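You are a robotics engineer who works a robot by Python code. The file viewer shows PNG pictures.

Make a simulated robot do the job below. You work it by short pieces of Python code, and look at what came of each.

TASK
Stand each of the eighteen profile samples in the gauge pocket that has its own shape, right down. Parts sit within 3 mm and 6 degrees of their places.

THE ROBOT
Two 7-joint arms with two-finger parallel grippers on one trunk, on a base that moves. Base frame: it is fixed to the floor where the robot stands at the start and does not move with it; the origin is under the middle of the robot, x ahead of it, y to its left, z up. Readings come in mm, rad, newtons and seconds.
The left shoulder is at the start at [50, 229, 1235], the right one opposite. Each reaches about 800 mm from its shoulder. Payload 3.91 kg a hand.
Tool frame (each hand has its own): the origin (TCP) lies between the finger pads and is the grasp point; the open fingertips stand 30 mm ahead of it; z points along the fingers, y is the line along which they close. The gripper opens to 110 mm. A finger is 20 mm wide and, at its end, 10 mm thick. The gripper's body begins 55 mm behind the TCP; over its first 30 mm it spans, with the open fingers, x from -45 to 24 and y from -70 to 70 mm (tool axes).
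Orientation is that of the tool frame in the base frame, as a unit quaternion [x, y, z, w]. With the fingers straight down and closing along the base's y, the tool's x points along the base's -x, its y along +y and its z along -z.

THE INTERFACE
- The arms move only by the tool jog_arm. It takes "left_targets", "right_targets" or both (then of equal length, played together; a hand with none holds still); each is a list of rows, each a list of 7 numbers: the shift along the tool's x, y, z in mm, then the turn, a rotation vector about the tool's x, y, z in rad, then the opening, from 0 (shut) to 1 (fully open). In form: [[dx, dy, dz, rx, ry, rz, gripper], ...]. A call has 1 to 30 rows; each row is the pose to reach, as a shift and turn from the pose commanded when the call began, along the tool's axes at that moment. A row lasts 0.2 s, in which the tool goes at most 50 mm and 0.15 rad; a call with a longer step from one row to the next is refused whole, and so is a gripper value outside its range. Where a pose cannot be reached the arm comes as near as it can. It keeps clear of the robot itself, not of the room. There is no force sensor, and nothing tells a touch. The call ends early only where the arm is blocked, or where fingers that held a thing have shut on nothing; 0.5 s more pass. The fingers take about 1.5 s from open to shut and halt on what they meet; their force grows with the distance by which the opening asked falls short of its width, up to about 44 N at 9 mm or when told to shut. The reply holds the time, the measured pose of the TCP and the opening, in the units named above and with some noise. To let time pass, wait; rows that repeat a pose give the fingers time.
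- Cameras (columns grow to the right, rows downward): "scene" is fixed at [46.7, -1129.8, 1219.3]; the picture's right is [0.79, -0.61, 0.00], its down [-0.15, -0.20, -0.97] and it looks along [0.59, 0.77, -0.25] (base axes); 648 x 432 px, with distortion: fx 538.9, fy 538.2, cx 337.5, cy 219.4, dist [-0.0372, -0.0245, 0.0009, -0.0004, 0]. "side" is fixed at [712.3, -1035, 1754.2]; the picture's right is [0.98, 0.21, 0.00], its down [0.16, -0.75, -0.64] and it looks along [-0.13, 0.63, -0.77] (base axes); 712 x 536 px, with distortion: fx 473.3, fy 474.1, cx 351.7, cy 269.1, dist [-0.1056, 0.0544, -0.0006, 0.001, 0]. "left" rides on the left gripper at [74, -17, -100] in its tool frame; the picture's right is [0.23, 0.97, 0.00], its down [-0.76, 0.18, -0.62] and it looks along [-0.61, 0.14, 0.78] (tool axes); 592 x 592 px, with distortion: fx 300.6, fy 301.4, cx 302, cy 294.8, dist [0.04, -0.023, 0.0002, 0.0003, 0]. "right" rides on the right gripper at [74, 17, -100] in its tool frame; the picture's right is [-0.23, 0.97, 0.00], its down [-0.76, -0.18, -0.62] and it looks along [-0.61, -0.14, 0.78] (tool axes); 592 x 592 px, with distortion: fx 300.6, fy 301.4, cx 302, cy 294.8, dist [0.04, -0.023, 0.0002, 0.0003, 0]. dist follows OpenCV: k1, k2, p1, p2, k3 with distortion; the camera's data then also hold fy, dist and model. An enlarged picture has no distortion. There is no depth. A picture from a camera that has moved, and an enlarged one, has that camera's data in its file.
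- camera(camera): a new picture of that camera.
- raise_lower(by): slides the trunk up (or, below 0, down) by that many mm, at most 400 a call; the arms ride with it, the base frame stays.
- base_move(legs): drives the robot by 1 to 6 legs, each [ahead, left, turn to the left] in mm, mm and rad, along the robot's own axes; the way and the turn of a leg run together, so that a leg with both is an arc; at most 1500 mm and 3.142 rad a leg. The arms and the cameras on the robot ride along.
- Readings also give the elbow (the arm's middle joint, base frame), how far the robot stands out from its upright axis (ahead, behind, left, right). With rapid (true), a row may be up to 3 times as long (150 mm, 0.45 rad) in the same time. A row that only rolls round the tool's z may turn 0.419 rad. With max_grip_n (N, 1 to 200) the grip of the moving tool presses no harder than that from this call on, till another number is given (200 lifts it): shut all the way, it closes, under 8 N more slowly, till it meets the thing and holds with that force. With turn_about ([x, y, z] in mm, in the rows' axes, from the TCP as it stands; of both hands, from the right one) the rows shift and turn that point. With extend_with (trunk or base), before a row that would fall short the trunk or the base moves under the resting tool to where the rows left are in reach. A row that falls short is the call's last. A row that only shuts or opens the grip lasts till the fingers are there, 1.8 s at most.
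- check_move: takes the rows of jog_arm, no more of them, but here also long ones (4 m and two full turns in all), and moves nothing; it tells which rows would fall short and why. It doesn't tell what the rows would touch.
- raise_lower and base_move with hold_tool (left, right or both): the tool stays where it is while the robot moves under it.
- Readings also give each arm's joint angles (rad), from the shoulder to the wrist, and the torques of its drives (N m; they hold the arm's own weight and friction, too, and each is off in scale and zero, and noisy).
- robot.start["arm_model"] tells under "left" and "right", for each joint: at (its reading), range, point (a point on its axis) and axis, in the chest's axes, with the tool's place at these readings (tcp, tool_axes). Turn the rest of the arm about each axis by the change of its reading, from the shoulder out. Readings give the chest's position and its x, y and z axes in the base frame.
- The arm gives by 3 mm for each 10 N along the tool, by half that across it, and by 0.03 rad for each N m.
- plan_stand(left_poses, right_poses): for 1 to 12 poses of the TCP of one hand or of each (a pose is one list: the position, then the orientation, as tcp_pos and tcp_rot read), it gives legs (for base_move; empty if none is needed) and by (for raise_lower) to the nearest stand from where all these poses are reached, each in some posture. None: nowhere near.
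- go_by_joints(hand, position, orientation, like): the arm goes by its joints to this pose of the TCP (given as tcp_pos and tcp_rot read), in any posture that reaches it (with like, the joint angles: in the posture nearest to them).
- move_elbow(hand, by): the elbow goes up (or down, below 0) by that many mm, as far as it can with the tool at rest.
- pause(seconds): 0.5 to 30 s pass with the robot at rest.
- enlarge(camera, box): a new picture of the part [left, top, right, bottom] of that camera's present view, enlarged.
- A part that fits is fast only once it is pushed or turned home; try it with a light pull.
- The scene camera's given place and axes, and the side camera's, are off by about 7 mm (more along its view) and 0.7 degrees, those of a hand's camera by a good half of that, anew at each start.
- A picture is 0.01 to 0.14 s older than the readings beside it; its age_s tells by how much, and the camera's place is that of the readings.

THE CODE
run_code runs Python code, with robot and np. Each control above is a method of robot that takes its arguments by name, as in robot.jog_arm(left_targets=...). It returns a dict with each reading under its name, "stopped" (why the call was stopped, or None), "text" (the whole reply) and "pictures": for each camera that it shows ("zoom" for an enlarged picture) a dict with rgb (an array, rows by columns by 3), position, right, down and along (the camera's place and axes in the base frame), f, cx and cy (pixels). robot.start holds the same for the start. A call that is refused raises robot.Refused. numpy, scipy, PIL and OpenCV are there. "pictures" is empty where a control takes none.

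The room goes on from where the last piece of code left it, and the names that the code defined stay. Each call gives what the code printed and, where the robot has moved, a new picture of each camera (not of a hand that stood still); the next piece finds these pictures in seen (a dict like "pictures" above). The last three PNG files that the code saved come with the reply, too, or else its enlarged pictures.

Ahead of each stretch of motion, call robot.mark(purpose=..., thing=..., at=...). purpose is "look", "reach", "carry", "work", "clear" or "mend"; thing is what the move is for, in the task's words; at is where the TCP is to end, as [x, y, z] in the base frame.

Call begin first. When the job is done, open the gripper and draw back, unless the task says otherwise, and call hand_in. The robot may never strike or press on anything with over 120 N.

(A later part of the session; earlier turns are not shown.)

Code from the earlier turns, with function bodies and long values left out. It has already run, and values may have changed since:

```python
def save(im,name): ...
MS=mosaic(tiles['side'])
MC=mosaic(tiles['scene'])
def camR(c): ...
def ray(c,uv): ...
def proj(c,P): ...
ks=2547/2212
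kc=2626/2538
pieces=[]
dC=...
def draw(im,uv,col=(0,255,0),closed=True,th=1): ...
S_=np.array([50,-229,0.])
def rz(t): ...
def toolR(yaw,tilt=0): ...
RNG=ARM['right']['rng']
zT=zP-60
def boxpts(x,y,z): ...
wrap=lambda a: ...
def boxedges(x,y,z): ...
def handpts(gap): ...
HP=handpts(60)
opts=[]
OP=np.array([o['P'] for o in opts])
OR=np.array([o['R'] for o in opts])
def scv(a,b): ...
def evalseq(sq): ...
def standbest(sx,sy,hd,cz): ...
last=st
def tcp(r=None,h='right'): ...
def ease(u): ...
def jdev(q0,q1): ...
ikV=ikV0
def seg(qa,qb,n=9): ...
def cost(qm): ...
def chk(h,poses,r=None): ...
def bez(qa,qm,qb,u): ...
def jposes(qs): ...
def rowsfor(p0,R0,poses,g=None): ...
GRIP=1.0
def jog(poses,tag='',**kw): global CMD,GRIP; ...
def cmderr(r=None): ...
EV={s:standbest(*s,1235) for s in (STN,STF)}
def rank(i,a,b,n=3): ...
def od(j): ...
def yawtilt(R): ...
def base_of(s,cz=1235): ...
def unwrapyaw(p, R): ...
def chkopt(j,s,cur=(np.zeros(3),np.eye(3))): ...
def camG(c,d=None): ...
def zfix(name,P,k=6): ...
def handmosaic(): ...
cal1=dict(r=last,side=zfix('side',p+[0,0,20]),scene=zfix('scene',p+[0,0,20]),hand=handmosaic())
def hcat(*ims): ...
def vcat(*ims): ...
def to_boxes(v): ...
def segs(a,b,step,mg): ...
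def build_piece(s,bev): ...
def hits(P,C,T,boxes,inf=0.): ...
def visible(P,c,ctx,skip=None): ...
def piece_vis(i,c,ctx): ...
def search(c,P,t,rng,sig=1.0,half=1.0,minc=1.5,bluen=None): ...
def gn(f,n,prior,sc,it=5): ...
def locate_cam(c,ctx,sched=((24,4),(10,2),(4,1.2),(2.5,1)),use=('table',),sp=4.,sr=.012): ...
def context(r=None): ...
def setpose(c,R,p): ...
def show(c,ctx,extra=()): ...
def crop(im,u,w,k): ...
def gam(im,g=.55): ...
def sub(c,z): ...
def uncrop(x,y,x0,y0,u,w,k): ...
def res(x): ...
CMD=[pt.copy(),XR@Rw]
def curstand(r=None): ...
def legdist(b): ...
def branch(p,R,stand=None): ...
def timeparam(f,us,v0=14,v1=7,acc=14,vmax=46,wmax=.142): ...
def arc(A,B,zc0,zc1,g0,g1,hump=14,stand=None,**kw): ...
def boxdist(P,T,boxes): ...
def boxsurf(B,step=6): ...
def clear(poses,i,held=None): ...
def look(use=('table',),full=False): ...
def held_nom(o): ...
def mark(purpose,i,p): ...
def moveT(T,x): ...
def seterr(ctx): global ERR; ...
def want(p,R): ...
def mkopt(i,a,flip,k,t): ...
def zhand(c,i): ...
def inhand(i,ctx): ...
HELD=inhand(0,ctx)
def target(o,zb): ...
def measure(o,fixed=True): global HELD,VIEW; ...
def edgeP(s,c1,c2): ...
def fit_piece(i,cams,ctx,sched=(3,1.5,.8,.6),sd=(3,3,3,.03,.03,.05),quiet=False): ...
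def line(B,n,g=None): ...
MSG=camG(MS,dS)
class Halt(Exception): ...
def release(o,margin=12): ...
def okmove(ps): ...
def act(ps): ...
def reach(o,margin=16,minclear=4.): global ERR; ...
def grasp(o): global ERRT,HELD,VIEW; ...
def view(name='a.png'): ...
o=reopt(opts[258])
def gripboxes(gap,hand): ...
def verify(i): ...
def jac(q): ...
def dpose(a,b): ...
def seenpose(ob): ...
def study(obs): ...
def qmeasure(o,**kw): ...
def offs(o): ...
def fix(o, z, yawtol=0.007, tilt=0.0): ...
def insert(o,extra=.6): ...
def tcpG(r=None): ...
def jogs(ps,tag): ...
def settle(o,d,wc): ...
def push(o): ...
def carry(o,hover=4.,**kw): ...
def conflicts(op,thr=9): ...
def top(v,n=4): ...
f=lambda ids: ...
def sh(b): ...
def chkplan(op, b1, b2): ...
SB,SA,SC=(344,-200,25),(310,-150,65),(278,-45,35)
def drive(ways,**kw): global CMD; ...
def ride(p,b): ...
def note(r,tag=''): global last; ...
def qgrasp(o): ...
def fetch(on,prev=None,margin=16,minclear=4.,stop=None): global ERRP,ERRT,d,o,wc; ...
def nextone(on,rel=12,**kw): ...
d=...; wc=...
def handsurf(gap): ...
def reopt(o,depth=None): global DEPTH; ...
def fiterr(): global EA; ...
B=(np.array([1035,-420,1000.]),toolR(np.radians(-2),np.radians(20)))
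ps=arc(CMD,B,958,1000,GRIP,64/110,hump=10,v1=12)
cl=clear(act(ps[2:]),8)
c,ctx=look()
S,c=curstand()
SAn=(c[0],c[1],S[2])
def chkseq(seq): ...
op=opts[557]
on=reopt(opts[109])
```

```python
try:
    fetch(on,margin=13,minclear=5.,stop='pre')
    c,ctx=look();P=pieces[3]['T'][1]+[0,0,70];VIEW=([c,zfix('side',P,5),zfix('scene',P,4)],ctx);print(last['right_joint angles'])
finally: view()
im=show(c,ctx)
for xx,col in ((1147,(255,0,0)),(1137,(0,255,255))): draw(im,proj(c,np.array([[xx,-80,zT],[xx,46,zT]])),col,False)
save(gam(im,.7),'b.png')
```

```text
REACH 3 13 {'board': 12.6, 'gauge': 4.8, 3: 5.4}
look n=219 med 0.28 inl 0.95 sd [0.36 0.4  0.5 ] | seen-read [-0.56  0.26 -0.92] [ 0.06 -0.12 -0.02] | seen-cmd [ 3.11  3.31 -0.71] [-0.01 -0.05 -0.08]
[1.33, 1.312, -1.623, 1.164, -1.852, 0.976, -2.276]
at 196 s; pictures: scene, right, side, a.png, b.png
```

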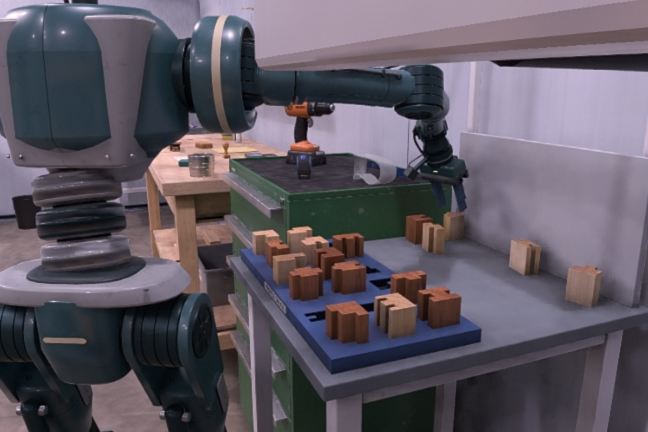

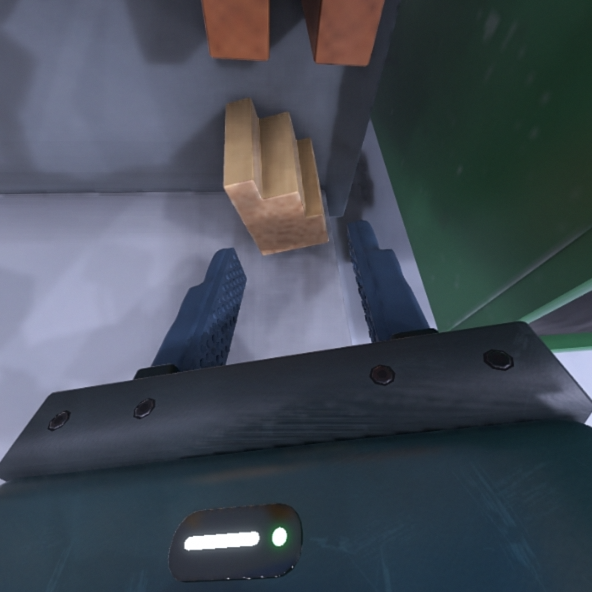

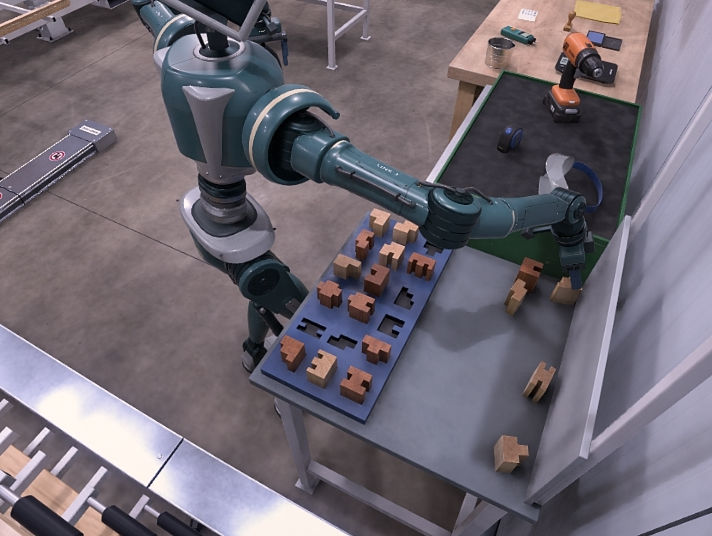

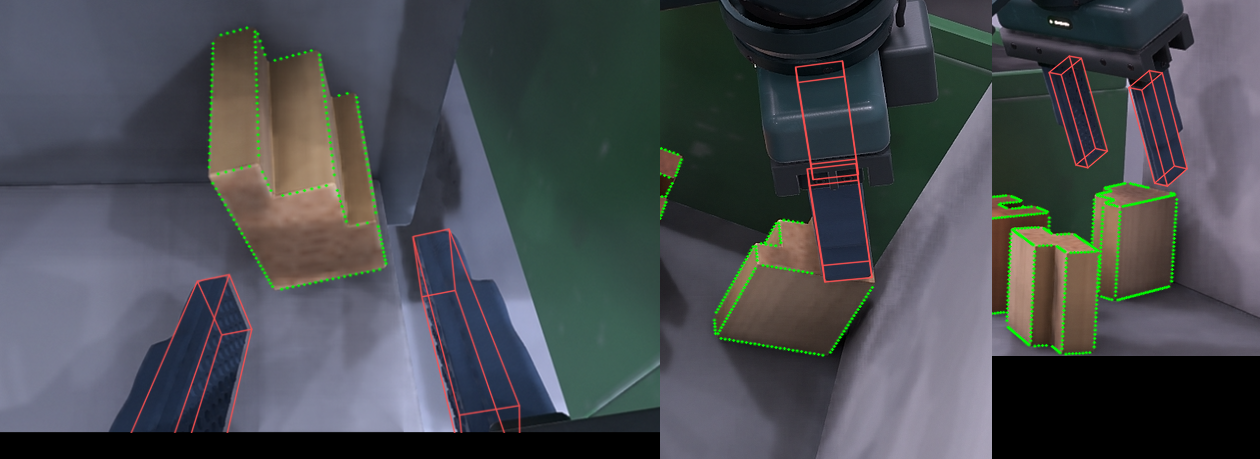

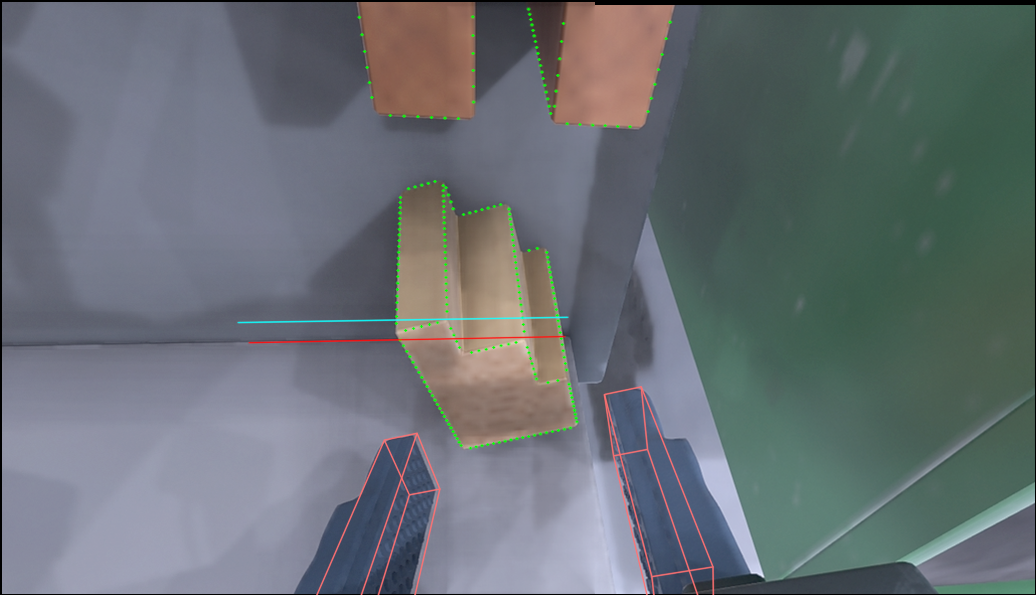

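```python
try:
    qgrasp(o);fiterr();ERRP=EA(o['P'][3]+[0,0,20]);carry(o,hover=5.,minclear=3.5);d,wc=qmeasure(o)
finally: view()
```

```text
fit 3 [(166, 0.05), (104, 0.04), (146, 0.09)] inl 0.92 sd [0.03 0.04 0.04] [0.05 0.05 0.1 ] moved [ 0.03 -0.02 -0.11] [0.02 0.   0.27]
gap 39.6 w 39.9
fit 3 [(143, 0.04), (86, 0.06), (122, 0.09)] inl 0.91 sd [0.03 0.03 0.04] [0.08 0.08 0.09] moved [ 0.17 -0.39  0.14] [ 0.12  0.12 -0.01]
CARRY 3 19 74 25 {'board': 13.2, 'gauge': 15.7, 'board_s': 10.9, 0: 16.8} at bottom {'gauge': 10.0, 9: 13.9}
[1.302, 1.759, -1.848, 2.278, -1.838, 1.566, 0.136]
202.3 OFFSET [ 0.37 -0.39  5.37] [ 0.23 -0.07 -0.35] worst corner 0.53 inl 0.97 err [ 0.53 -0.19 -2.48] [-2.25  2.94 -2.45]
at 202 s; pictures: scene, right, side, a.png
```

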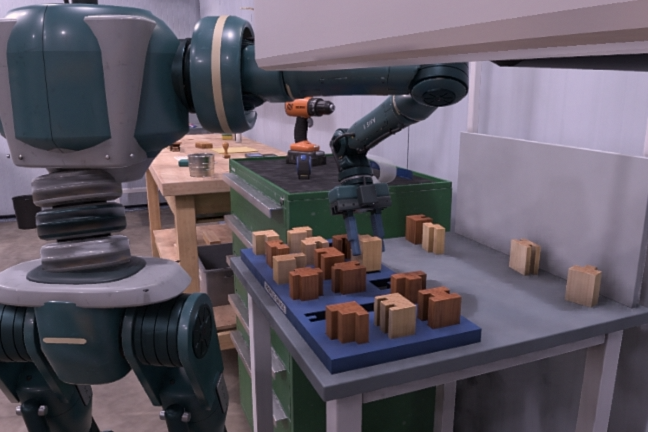

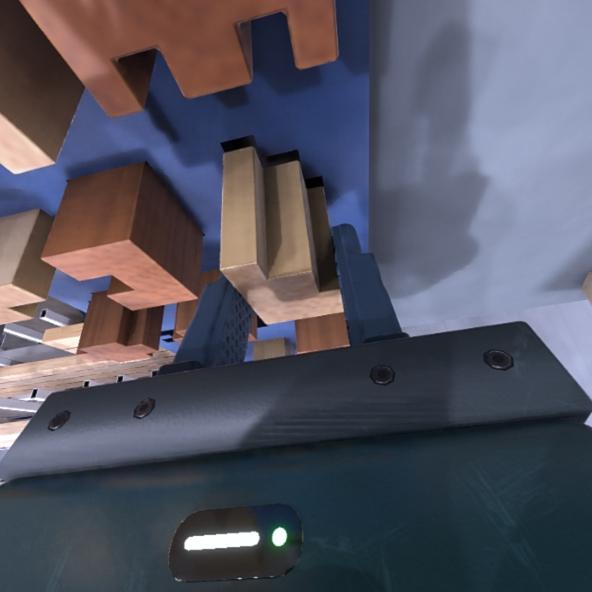

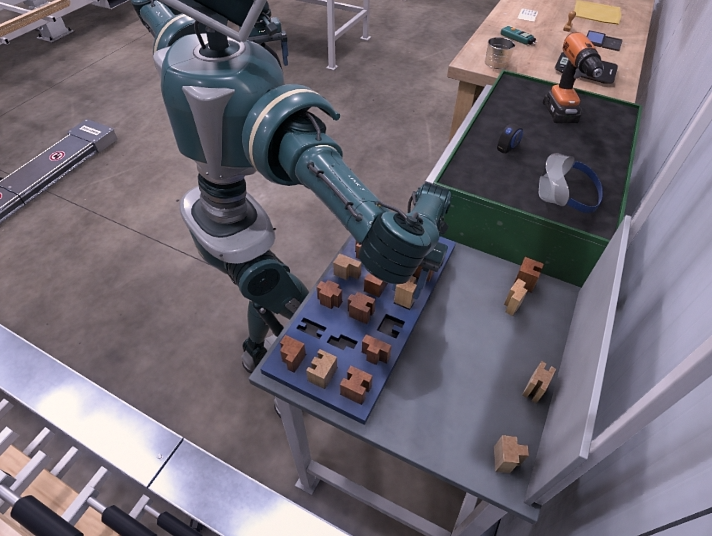

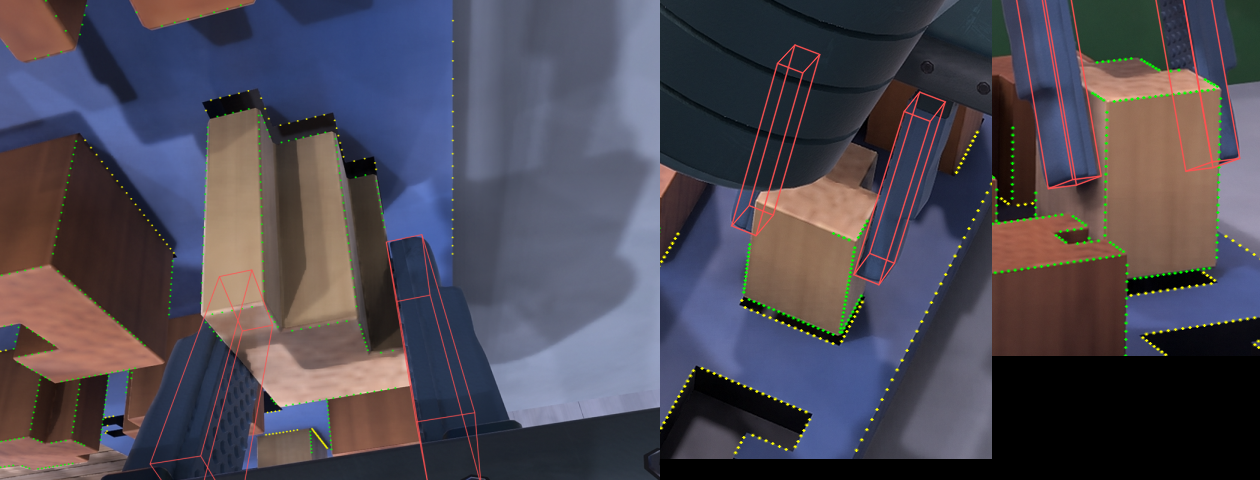

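```python
try:
    settle(o,d,wc);nextone(reopt(opts[552],23),minclear=5.)
finally: view()
```

```text
203.4 OFFSET [-0.53  0.14 -1.49] [ 0.14  0.02 -0.16] worst corner 0.60 inl 0.96 err [ 0.05  0.06 -1.8 ] [-2.58  2.79 -0.54]
204.2 OFFSET [ -0.58  -0.66 -15.79] [ 0.06 -0.03 -0.04] worst corner 0.67 inl 0.94 err [-0.6  -0.51 -0.66] [-2.41  1.44 -0.5 ]
DOWN 3 204.2
REACH 17 35 {'gauge': 11.6, 17: 8.0}
SEATED 3 [-0.65 -0.6   0.13] yaw -0.35 [(2, 0.01), (114, 0.04)] inl 1.00
fit 17 [(122, 0.09), (19, 0.02), (146, 0.07)] inl 0.89 sd [0.06 0.04 0.05] [0.05 0.05 0.16] moved [ 0.01 -0.12 -0.06] [-0.01  0.01 -0.12]
gap 47.7 w 48.0
fit 17 [(119, 0.04), (8, 0.02), (122, 0.12)] inl 0.92 sd [0.05 0.04 0.05] [0.1  0.1  0.14] moved [ 0.05 -0.21  0.48] [ 0.07 -0.35  0.23]
CARRY 17 37 45 48 {0: 16.1, 6: 15.5} at bottom {'cab': -0.1, 6: 2.8}
[1.375, 1.232, -1.716, 1.941, -1.651, 1.613, 0.302]
223.2 OFFSET [-0.39 -0.4   5.04] [ 0.5   0.12 -0.27] worst corner 0.51 inl 0.95 err [-0.24  1.68 -0.78] [-1.39  3.29 -1.85]
at 223 s; pictures: scene, right, side, a.png
```

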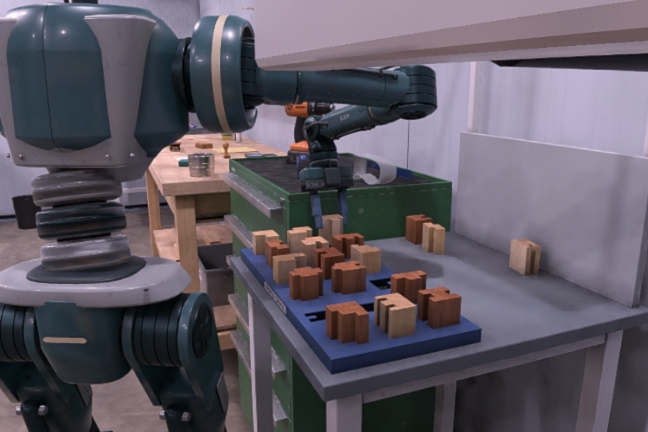

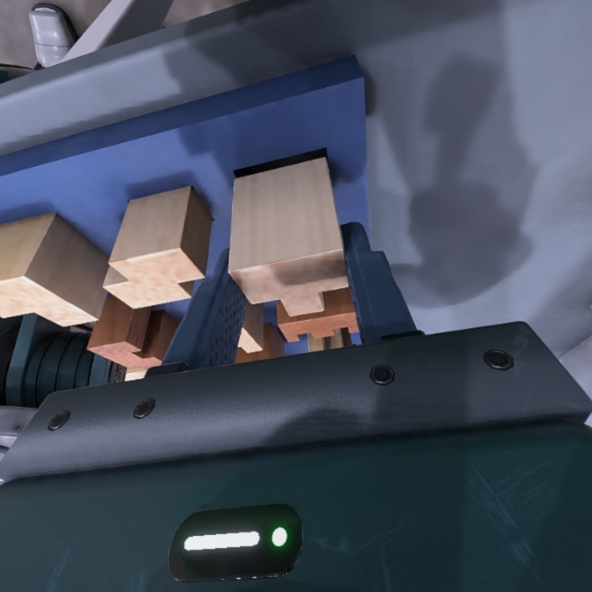

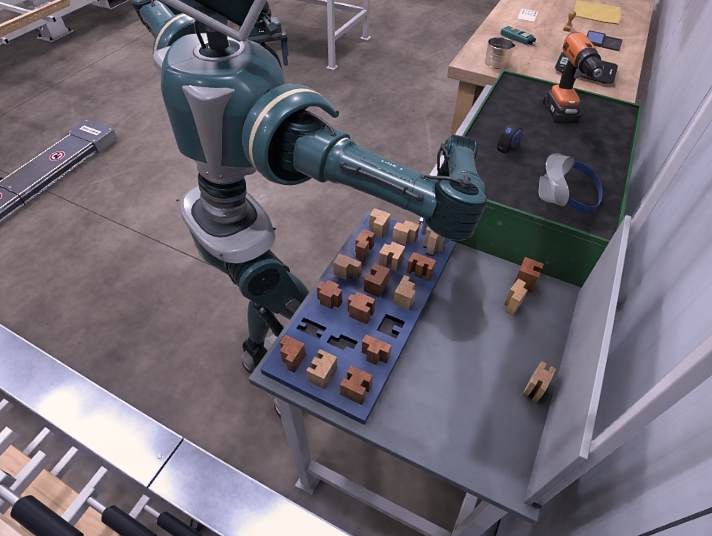

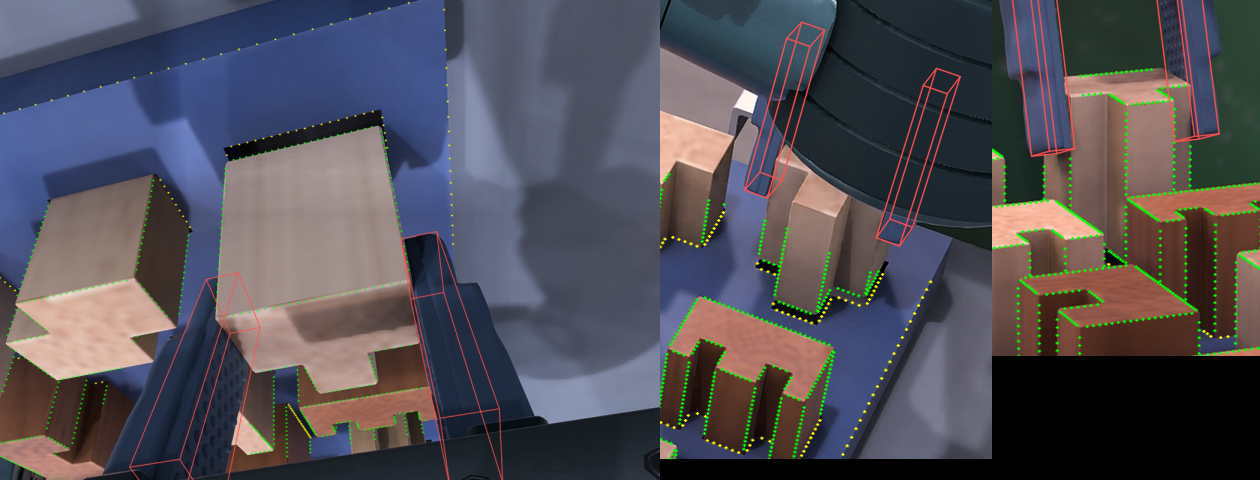

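```python
MCG=camG(MC,dC)
def plane(c,a,b): r=ray(c,[a,b]);n=np.cross(*r);n/=np.linalg.norm(n);return n,n@c['position']
a=crop(MS['rgb'],np.array((1330,72))*ks,110,2.5);b=crop(MC['rgb'],np.array((520,75))*kc,110,2.5)
for im,c,u in ((a,MSG,np.array((1330,72))*ks),(b,MCG,np.array((520,75))*kc)):
    for yy,zz,col in ((115,970,(255,0,0)),(123,965,(255,255,0))):
        draw(im,(proj(c,np.array([[720,yy,zz],[900,yy,zz]]))-u.astype(int)+110+.5)*2.5-.5,col,False)
def cube(c,ch,lo=(-13,-13,-28),hi=(13,13,-2)):
    im=c['rgb'].copy()
    for p_,q_ in boxedges(*zip(lo,hi)): draw(im,proj(c,np.array([p_,q_])@camR(ch).T+ch['position']),(255,255,0),False)
    return crop(im,proj(c,ch['position']-15*ch['along']),90,3)
cc=VIEW[0][0];zs=zfix('scene',cc['position'])
save(gam(hcat(a,b,cube(cal1['side'],cal1['cam']),cube(zs,cc)),.7),'a.png');print(cc['position'])
```

```text
[ 800.23  109.55 1010.64]
at 223 s; pictures: none, as the robot has not moved
```

View /workdir/runs/start0/a.png

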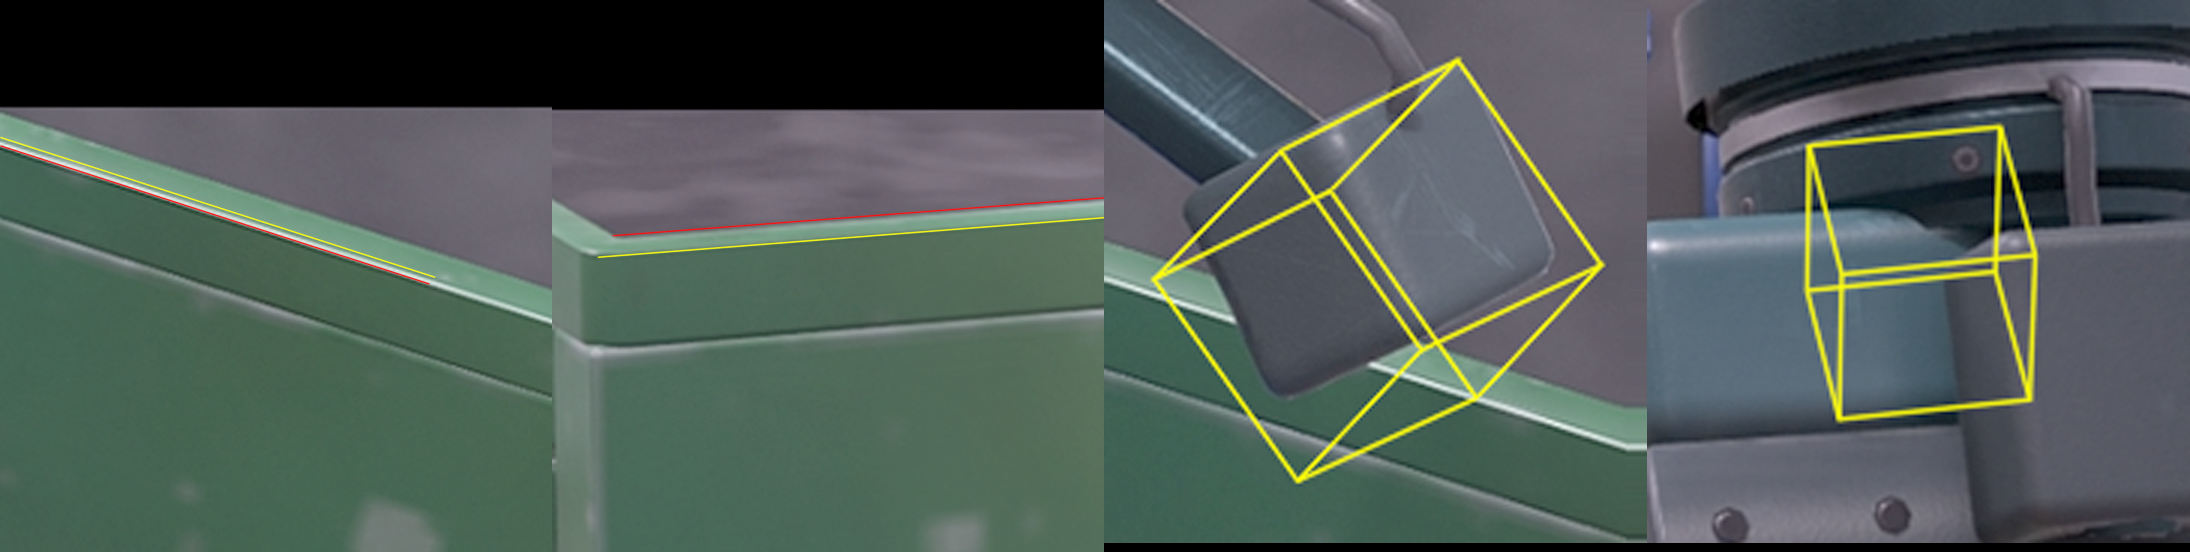

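```python
print('lowest housing corner at depth',(boxpts([-13,13],[-13,13],[-28,-2])@camR(cc).T+cc['position'])[:,2].min()-22)
try: settle(o,d,wc)
finally: view()
# last stand
def standeval(sx,sy,hd,cz,sw=-0.2):
    Rb=rz(hd);b=np.array([sx,sy,cz])-Rb@S_;p=(OP-b)@Rb;R=Rb.T@OR;q,E,d=ikV(p,R,sw)
    q2=q.copy();q2[...,0]=wrap(q[...,0]+np.pi);q2[...,1]=np.pi-q[...,1];q2[...,2]=wrap(q[...,2]+np.pi)
    def mj(q): m=np.minimum(q-RNG[:,0],RNG[:,1]-q);m[...,3]=9;return m.min(-1)
    hp=np.einsum('...ij,kj->...ki',R,HP[:,:3])+p[...,None,:]
    sc=(np.linalg.norm(np.maximum(np.stack([hp[...,0]-95,abs(hp[...,1])-170],-1),0),axis=-1)-HP[:,3]).min(-1)
    return np.minimum.reduce([np.maximum(mj(q),mj(q2))/0.3,(d-226)/50,(608-d)/40,sc/30]),b,q,d
res=[]
for hd in (25,30,35,40,45,55):
    for by in range(-150,41,20):
        mx=max(x for x in range(200,400,2) if legdist((x,by))>=312)
        for bx in {mx,mx-25}:
            C=(bx,by,hd);EV[C]=standbest(*sh(C),1233);r=[rank(i,C,C)[0] for i in (12,5,2)];res.append((min(v for _,v in r)+.2*sum(v for _,v in r),C,[(j,v,od(j)) for j,v in r]))
res.sort(key=lambda x:-x[0])
for r in res[:5]: print(r[1:])
```

```text
lowest housing corner at depth 977.8577809875419
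224.0 OFFSET [-0.55  0.82 -2.6 ] [ 0.79  0.05 -0.34] worst corner 0.97 inl 0.95 err [-0.83  2.43 -1.22] [-1.74  2.58 -1.91]
224.9 OFFSET [  0.11  -0.17 -15.74] [ 0.5   0.08 -0.36] worst corner 0.32 inl 0.96 err [-0.7   2.4  -0.04] [-1.54  2.62 -1.99]
DOWN 17 224.9
((286, -70, 30), [(452, 0.51, 'ax1 t-35 172>-90'), (218, 0.72, 'ax0 t-30 -102>0'), (103, 0.51, 'ax1 t-25 179>-180')])
((282, -50, 30), [(451, 0.49, 'ax1 t-40 172>-90'), (219, 0.68, 'ax0 t-25 -102>0'), (98, 0.63, 'ax1 t25 -1>0')])
((261, -70, 35), [(451, 0.45, 'ax1 t-40 172>-90'), (218, 0.55, 'ax0 t-30 -102>0'), (103, 0.69, 'ax1 t-25 179>-180')])
((280, -30, 30), [(452, 0.41, 'ax1 t-35 172>-90'), (219, 0.69, 'ax0 t-25 -102>0'), (97, 0.77, 'ax1 t20 -1>0')])
((273, -110, 35), [(452, 0.46, 'ax1 t-35 172>-90'), (217, 0.7, 'ax0 t-35 -102>0'), (98, 0.46, 'ax1 t25 -1>0')])
at 225 s; pictures: scene, right, side, a.png
```

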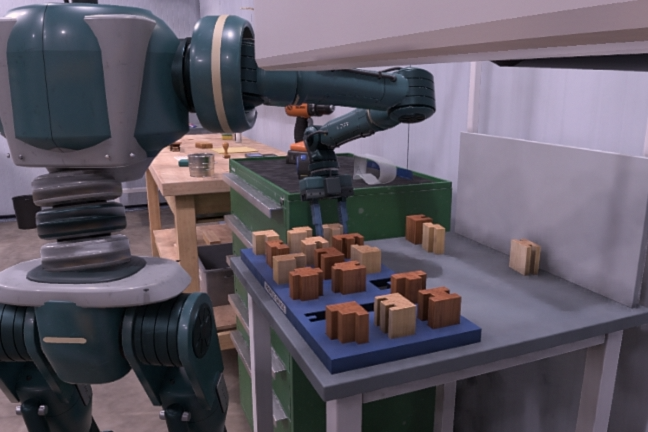

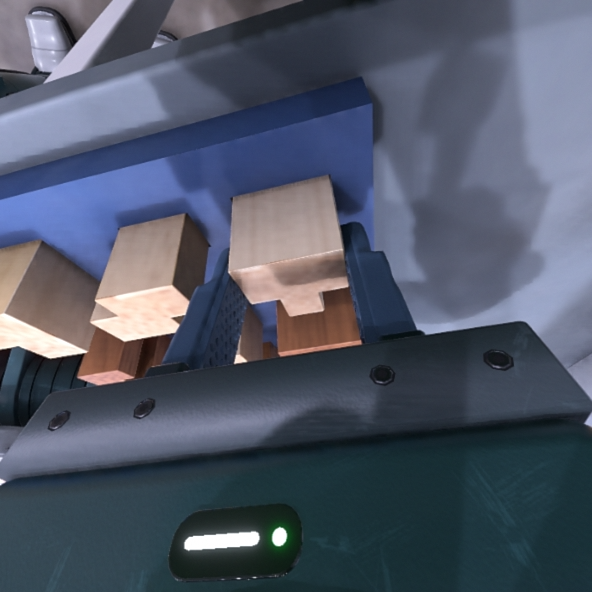

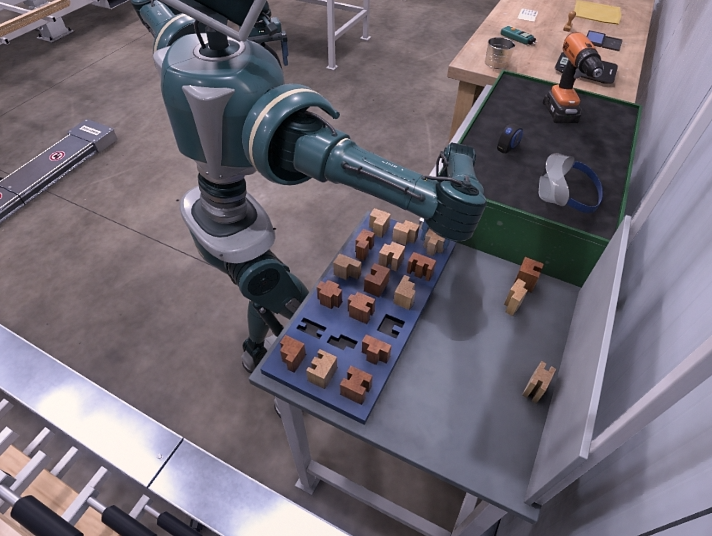

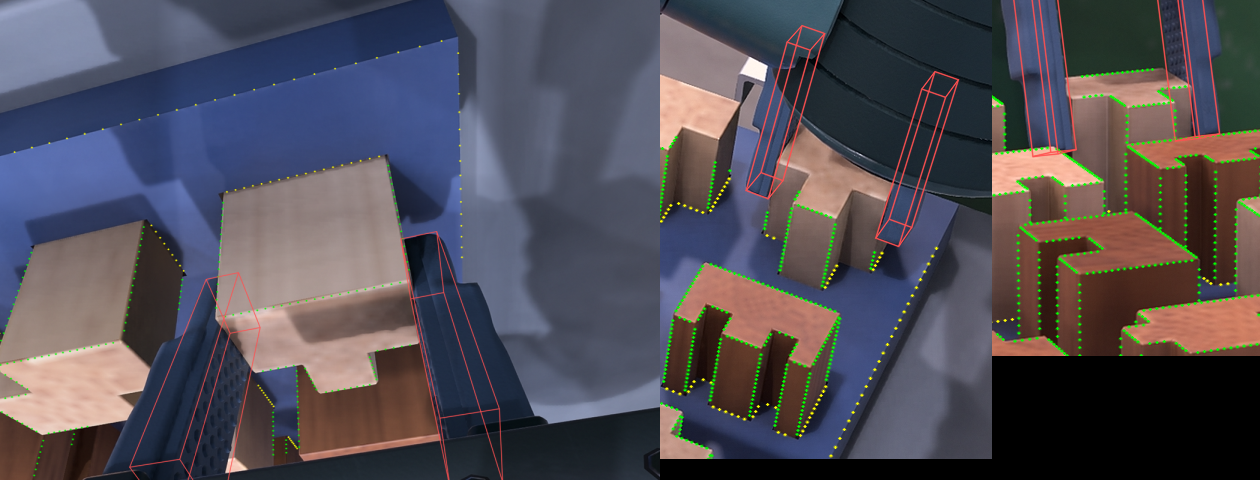

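```python
SC=(284,-60,31);EV[SC]=standbest(*sh(SC),1233)
for i in (12,5,2): print(i,[(j,v,od(j)) for j,v in rank(i,SC,SC,4)])
release(o,7)
B=(np.array([840,-10,1010.]),toolR(np.radians(250),np.radians(0)));ps=arc(CMD,B,960,1010,GRIP,72/110,hump=0,v1=14);print(len(ps),clear(act(ps[1:]),17),ride(B[0],SC))
okmove(ps);mark('clear',17,B[0]);jog(ps,'up')
mark('reach',12,ride(B[0],SC));drive([SC])
c,ctx=look();save(show(c,ctx),'a.png');verify(17);verify(3)
S,c_=curstand();SCn=(c_[0],c_[1],S[2])
for j in (452,219,207,103,97): print(opts[j]['i'],od(j),chkplan(opts[j],SCn,SCn),conflicts(opts[j],14))
```

```text
12 [(452, 0.48, 'ax1 t-35 172>-90'), (451, 0.48, 'ax1 t-40 172>-90'), (447, 0.24, 'ax1 t30 -8>90'), (446, -0.05, 'ax1 t25 -8>90')]
5 [(219, 0.75, 'ax0 t-25 -102>0'), (199, 0.75, 'ax0 t25 78>-180'), (198, 0.71, 'ax0 t20 78>-180'), (220, 0.71, 'ax0 t-20 -102>0')]
2 [(97, 0.64, 'ax1 t20 -1>0'), (104, 0.64, 'ax1 t-20 179>-180'), (98, 0.51, 'ax1 t25 -1>0'), (103, 0.51, 'ax1 t-25 179>-180')]
7 {} [ 801.56 -242.7  1010.  ]
stand [ 284.    -59.54 1232.72] 31.612970422828653 t 229.3
read-cmd [-1.96 -0.66  1.72] [ 0.31  0.15 -0.07]
look n=1454 med 0.13 inl 0.98 sd [0.24 0.21 0.19] | seen-read [ 1.45 -0.53  1.63] [-0.02 -0.09 -0.01] | seen-cmd [ 0.12 -1.76  1.67] [ 0.29  0.06 -0.08]
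SEATED 17 [ 0.1  -0.22  0.04] yaw -0.35 [(112, 0.05)] inl 0.96
SEATED 3 [-0.39 -0.22  0.02] yaw -0.23 [(49, 0.07), (114, 0.03)] inl 0.99
12 ax1 t-35 172>-90 ['ok', 'ok'] {('place', 5): 0.0}
5 ax0 t-25 -102>0 ['ok', 'ok'] {}
5 ax0 t-10 -102>-180 ['ok', 'ok'] {}
2 ax1 t-25 179>-180 ['ok', 'ok'] {('pick', 5): 1.7, ('place', 3): 12.9}
2 ax1 t20 -1>0 ['ok', 'ok'] {('pick', 5): 1.8, ('place', 3): 12.9}
at 229 s; pictures: scene, right, left, side, a.png
```

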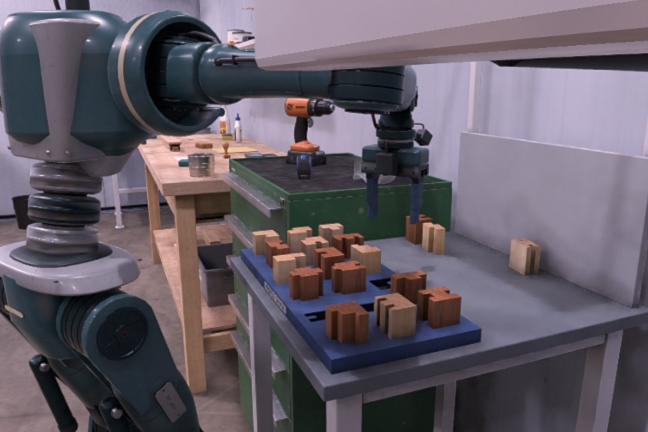

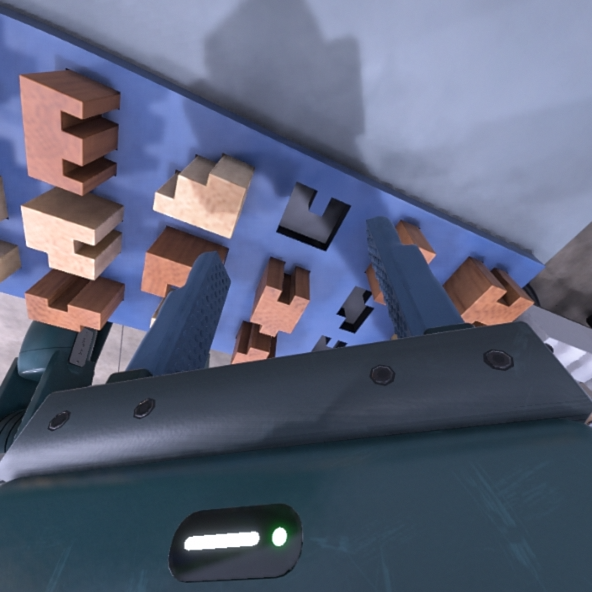

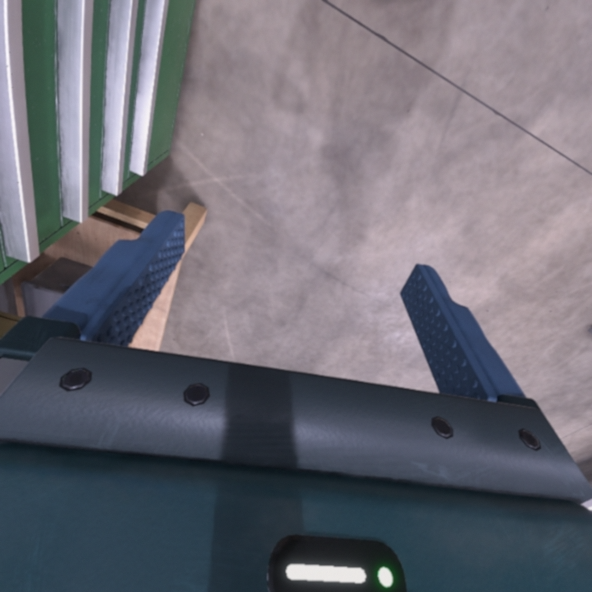

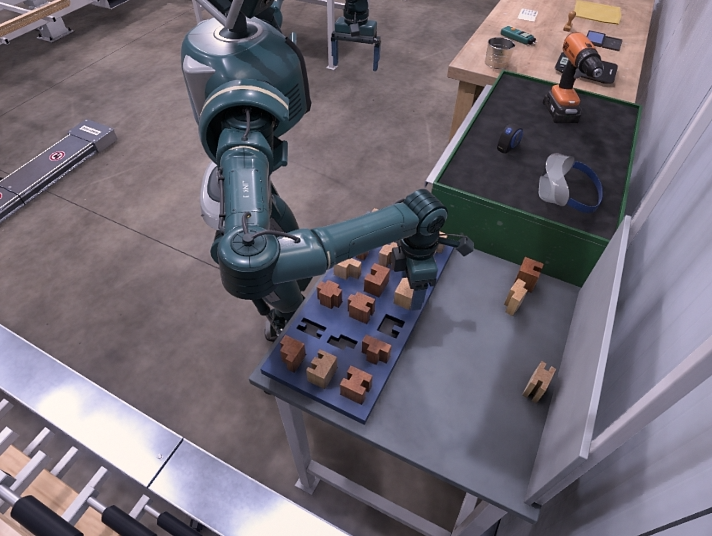

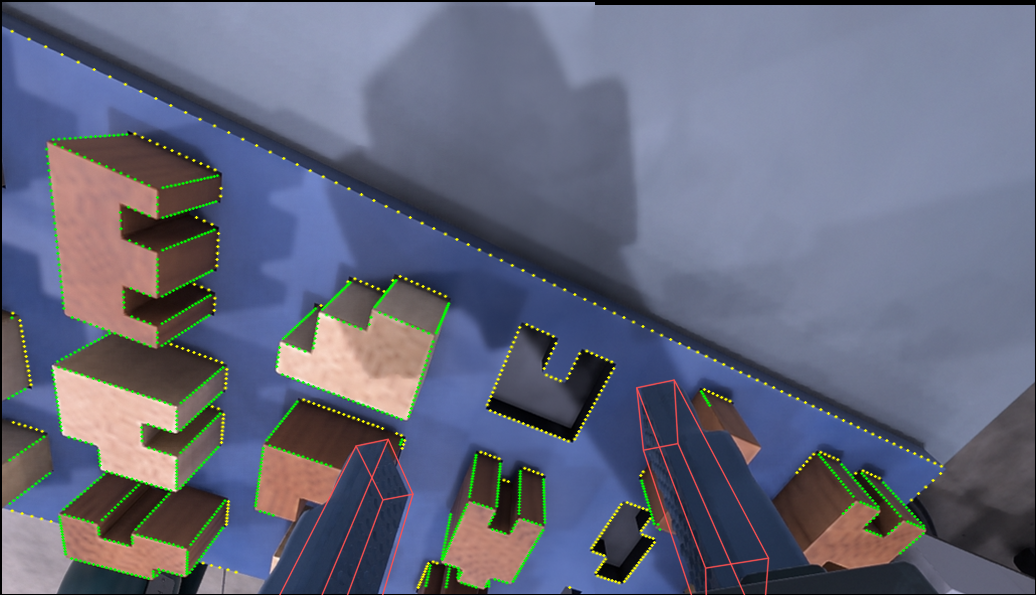

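```python
on=reopt(opts[452]);on['P'][0]=on['P'][0]-[3,0,0]
try: fetch(on,margin=15,minclear=5.)
finally: view()
```

```text
REACH 12 11 {'board': 17.9, 'gauge': 3.3, 12: 7.1}
look n=91 med 0.19 inl 0.99 sd [0.9  0.92 0.94] | seen-read [-0.99 -0.16 -1.81] [-0.02  0.07  0.07] | seen-cmd [ 4.55 -2.01 -0.46] [0.24 0.42 0.22]
fit 12 [(92, 0.05), (97, 0.1), (188, 0.08)] inl 0.88 sd [0.03 0.05 0.05] [0.05 0.05 0.07] moved [ 0.18 -0.05 -0.03] [-0.02 -0.02 -0.4 ]
gap 57.3 w 58.2

Traceback (most recent call last):
  File "code63", line 6, in qgrasp
    with contextlib.redirect_stdout(b): grasp(o)
                                        ~~~~~^^^
  File "code44", line 28, in grasp
    c,ctx=look(full=True,use=('table','done')) if s.update(state='held') is None else 0
          ~~~~^^^^^^^^^^^^^^^^^^^^^^^^^^^^^^^^
  File "code35", line 53, in look
    c=locate_cam(setpose(h,R@YR,p+R@Yt),ctx,sched=((16*k,3*k),(8*k,1.5),(3.5,1.2),(2.5,1)),use=use,sp=2.,sr=.006)
  File "code31", line 95, in locate_cam
    P,U,N,W=map(np.concatenate,(Ps,Us,Ns,Ws))
    ^^^^^^^
ValueError: need at least one array to concatenate
at 234 s; pictures: scene, right, side, a.png
```

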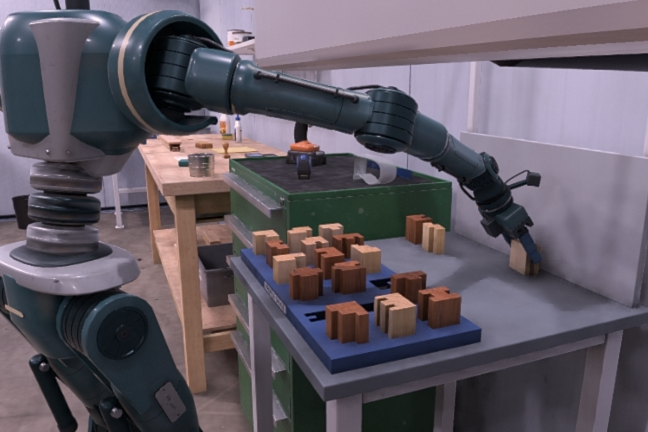

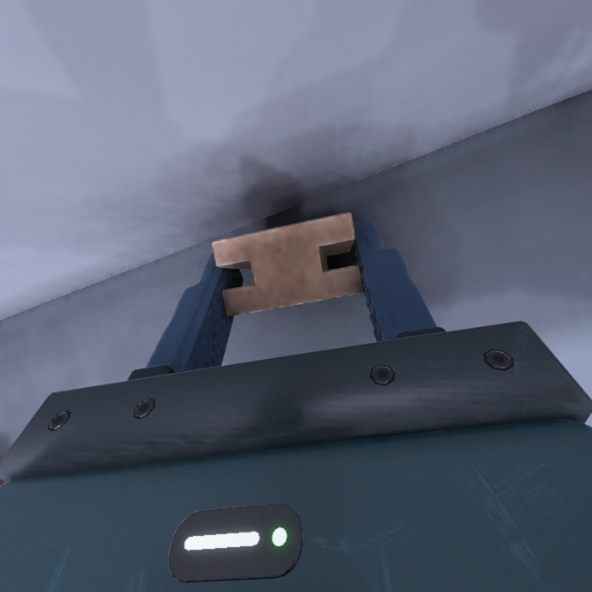

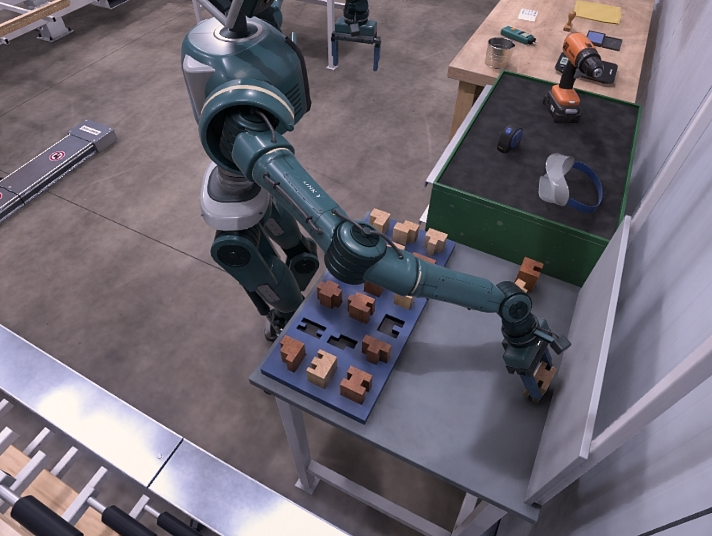

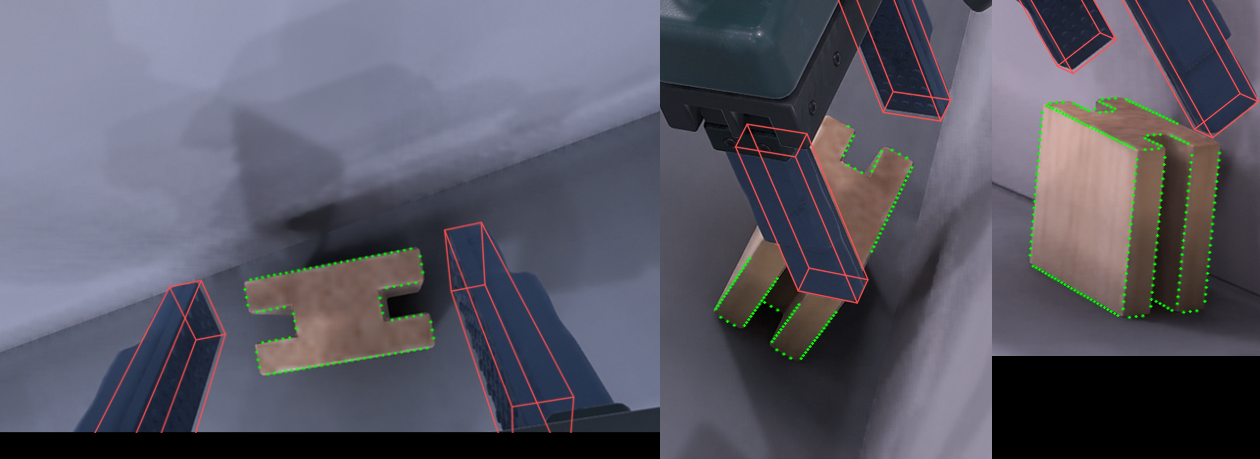

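```python
def regrip_measure(o):
    global HELD,VIEW
    i=o['i'];s=pieces[i];ctx=context();P=s['T'][1]+[0,0,40];cams=[zfix('side',P),zfix('scene',P)]
    fit_piece(i,cams,ctx,sched=(2,1,.7,.6),sd=(1,1,.3,.01,.01,.02))
    c,ctx=look(use=('held','table','done'),full=True);VIEW=([c]+cams,ctx);HELD=inhand(i,ctx);seterr(ctx);print(HELD[1])
    if s['fit']['inl']<.75: raise Halt('fit')
try:
    regrip_measure(o);fiterr();ERRP=EA(o['P'][3]+[0,0,20]);carry(o,hover=6.,minclear=5);d,wc=qmeasure(o);print(pieces[12]['fit'])
finally: view()
```

```text
fit 12 [(74, 0.11), (107, 0.08)] inl 0.90 sd [0.07 0.08 0.07] [0.15 0.12 0.11] moved [1.14 0.9  0.24] [ 0.06 -0.44 -0.22]
look n=84 med 0.40 inl 0.90 sd [0.69 0.7  0.45] | seen-read [-2.23 -0.02 -1.41] [ 0.1   0.1  -0.13] | seen-cmd [ 2.84 -0.57 -1.5 ] [ 0.29  0.28 -0.24]
[-23.13   0.09  50.16]
CARRY 12 18 45 48 {'gauge': 16.2, 15: 15.5} at bottom {'gauge': 8.0}
[1.414, 2.372, -2.087, 2.135, -1.086, 0.892, -1.658]
238.4 OFFSET [0.72 0.93 5.01] [-0.16 -0.28 -0.23] worst corner 1.04 inl 0.99 err [-0.94 -1.83 -0.14] [ 5.52  1.17 -0.71]
{'info': [(86, 0.03), (8, 0.02), (71, 0.05)], 'sd': array([0.06, 0.15, 0.07, 0.01, 0.  , 0.  ]), 'inl': 0.9878787878787879, 'cost': np.float64(0.044705376764697824)}
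at 238 s; pictures: scene, right, side, a.png
```

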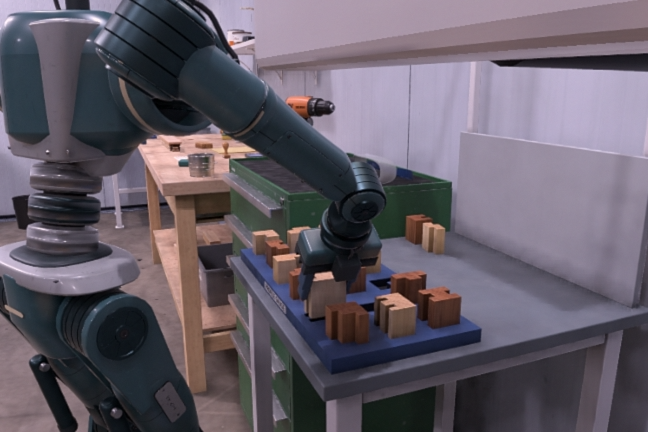

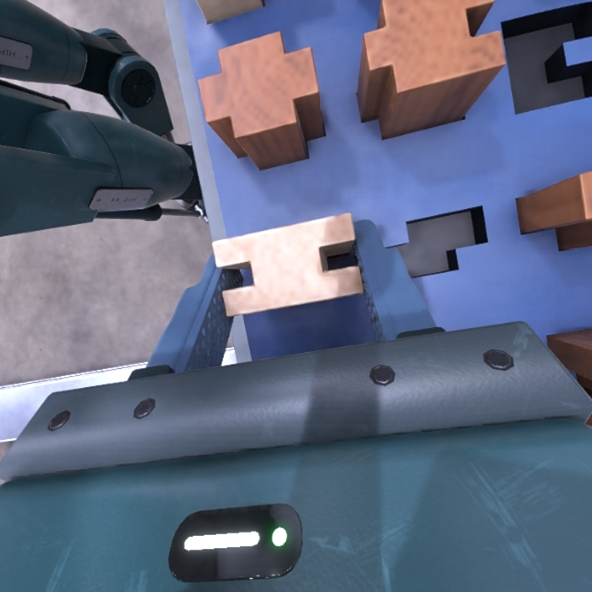

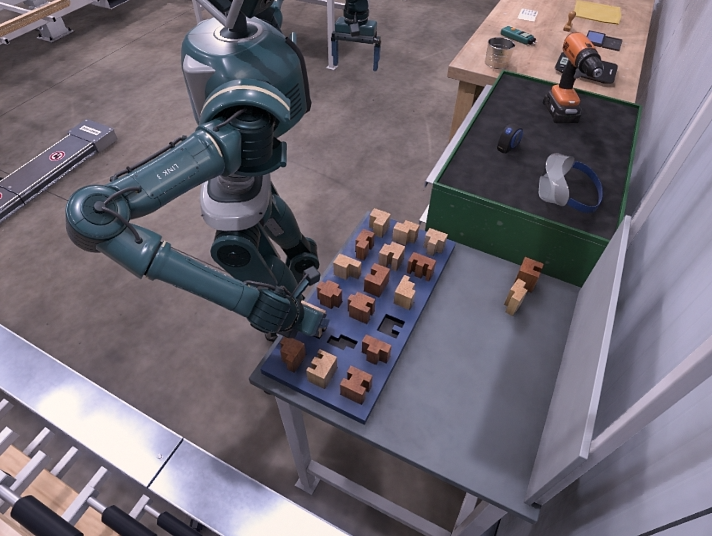

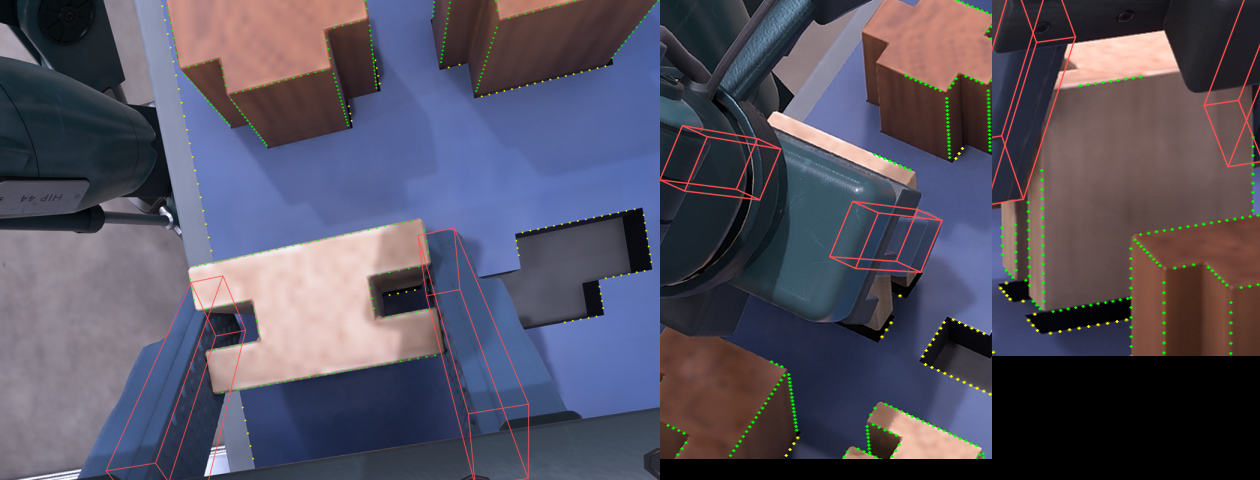

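```python
cams,ctx=VIEW;_gb2=gripboxes
def gripboxes(gap,hand):
    B=_gb2(gap,hand)
    if not hand:
        B[0]=[[-23,-54,-105],[23,54,-59]];B[-3]=[[-30,-30,-150],[30,30,-100]];B[-2]=[[-34,-34,-225],[34,34,-140]]
    return B
fit_piece(12,cams,ctx,sched=(1,.7,.6),sd=(1,1,1,.02,.02,.02));print(offs(o)[0],np.degrees(offs(o)[1]))
save(hcat(crop(show(cams[1],ctx),(400,310),110,2.5),crop(show(cams[2],ctx),(310,240),150,1.8)),'a.png')
```

```text
fit 12 [(86, 0.03), (24, 0.06), (72, 0.05)] inl 0.99 sd [0.04 0.07 0.06] [0.15 0.1  0.08] moved [-0.11 -0.33  0.04] [-0.33  0.1  -0.  ]
[0.61 0.6  5.06] [-0.49 -0.18 -0.23]
at 238 s; pictures: a.png
```

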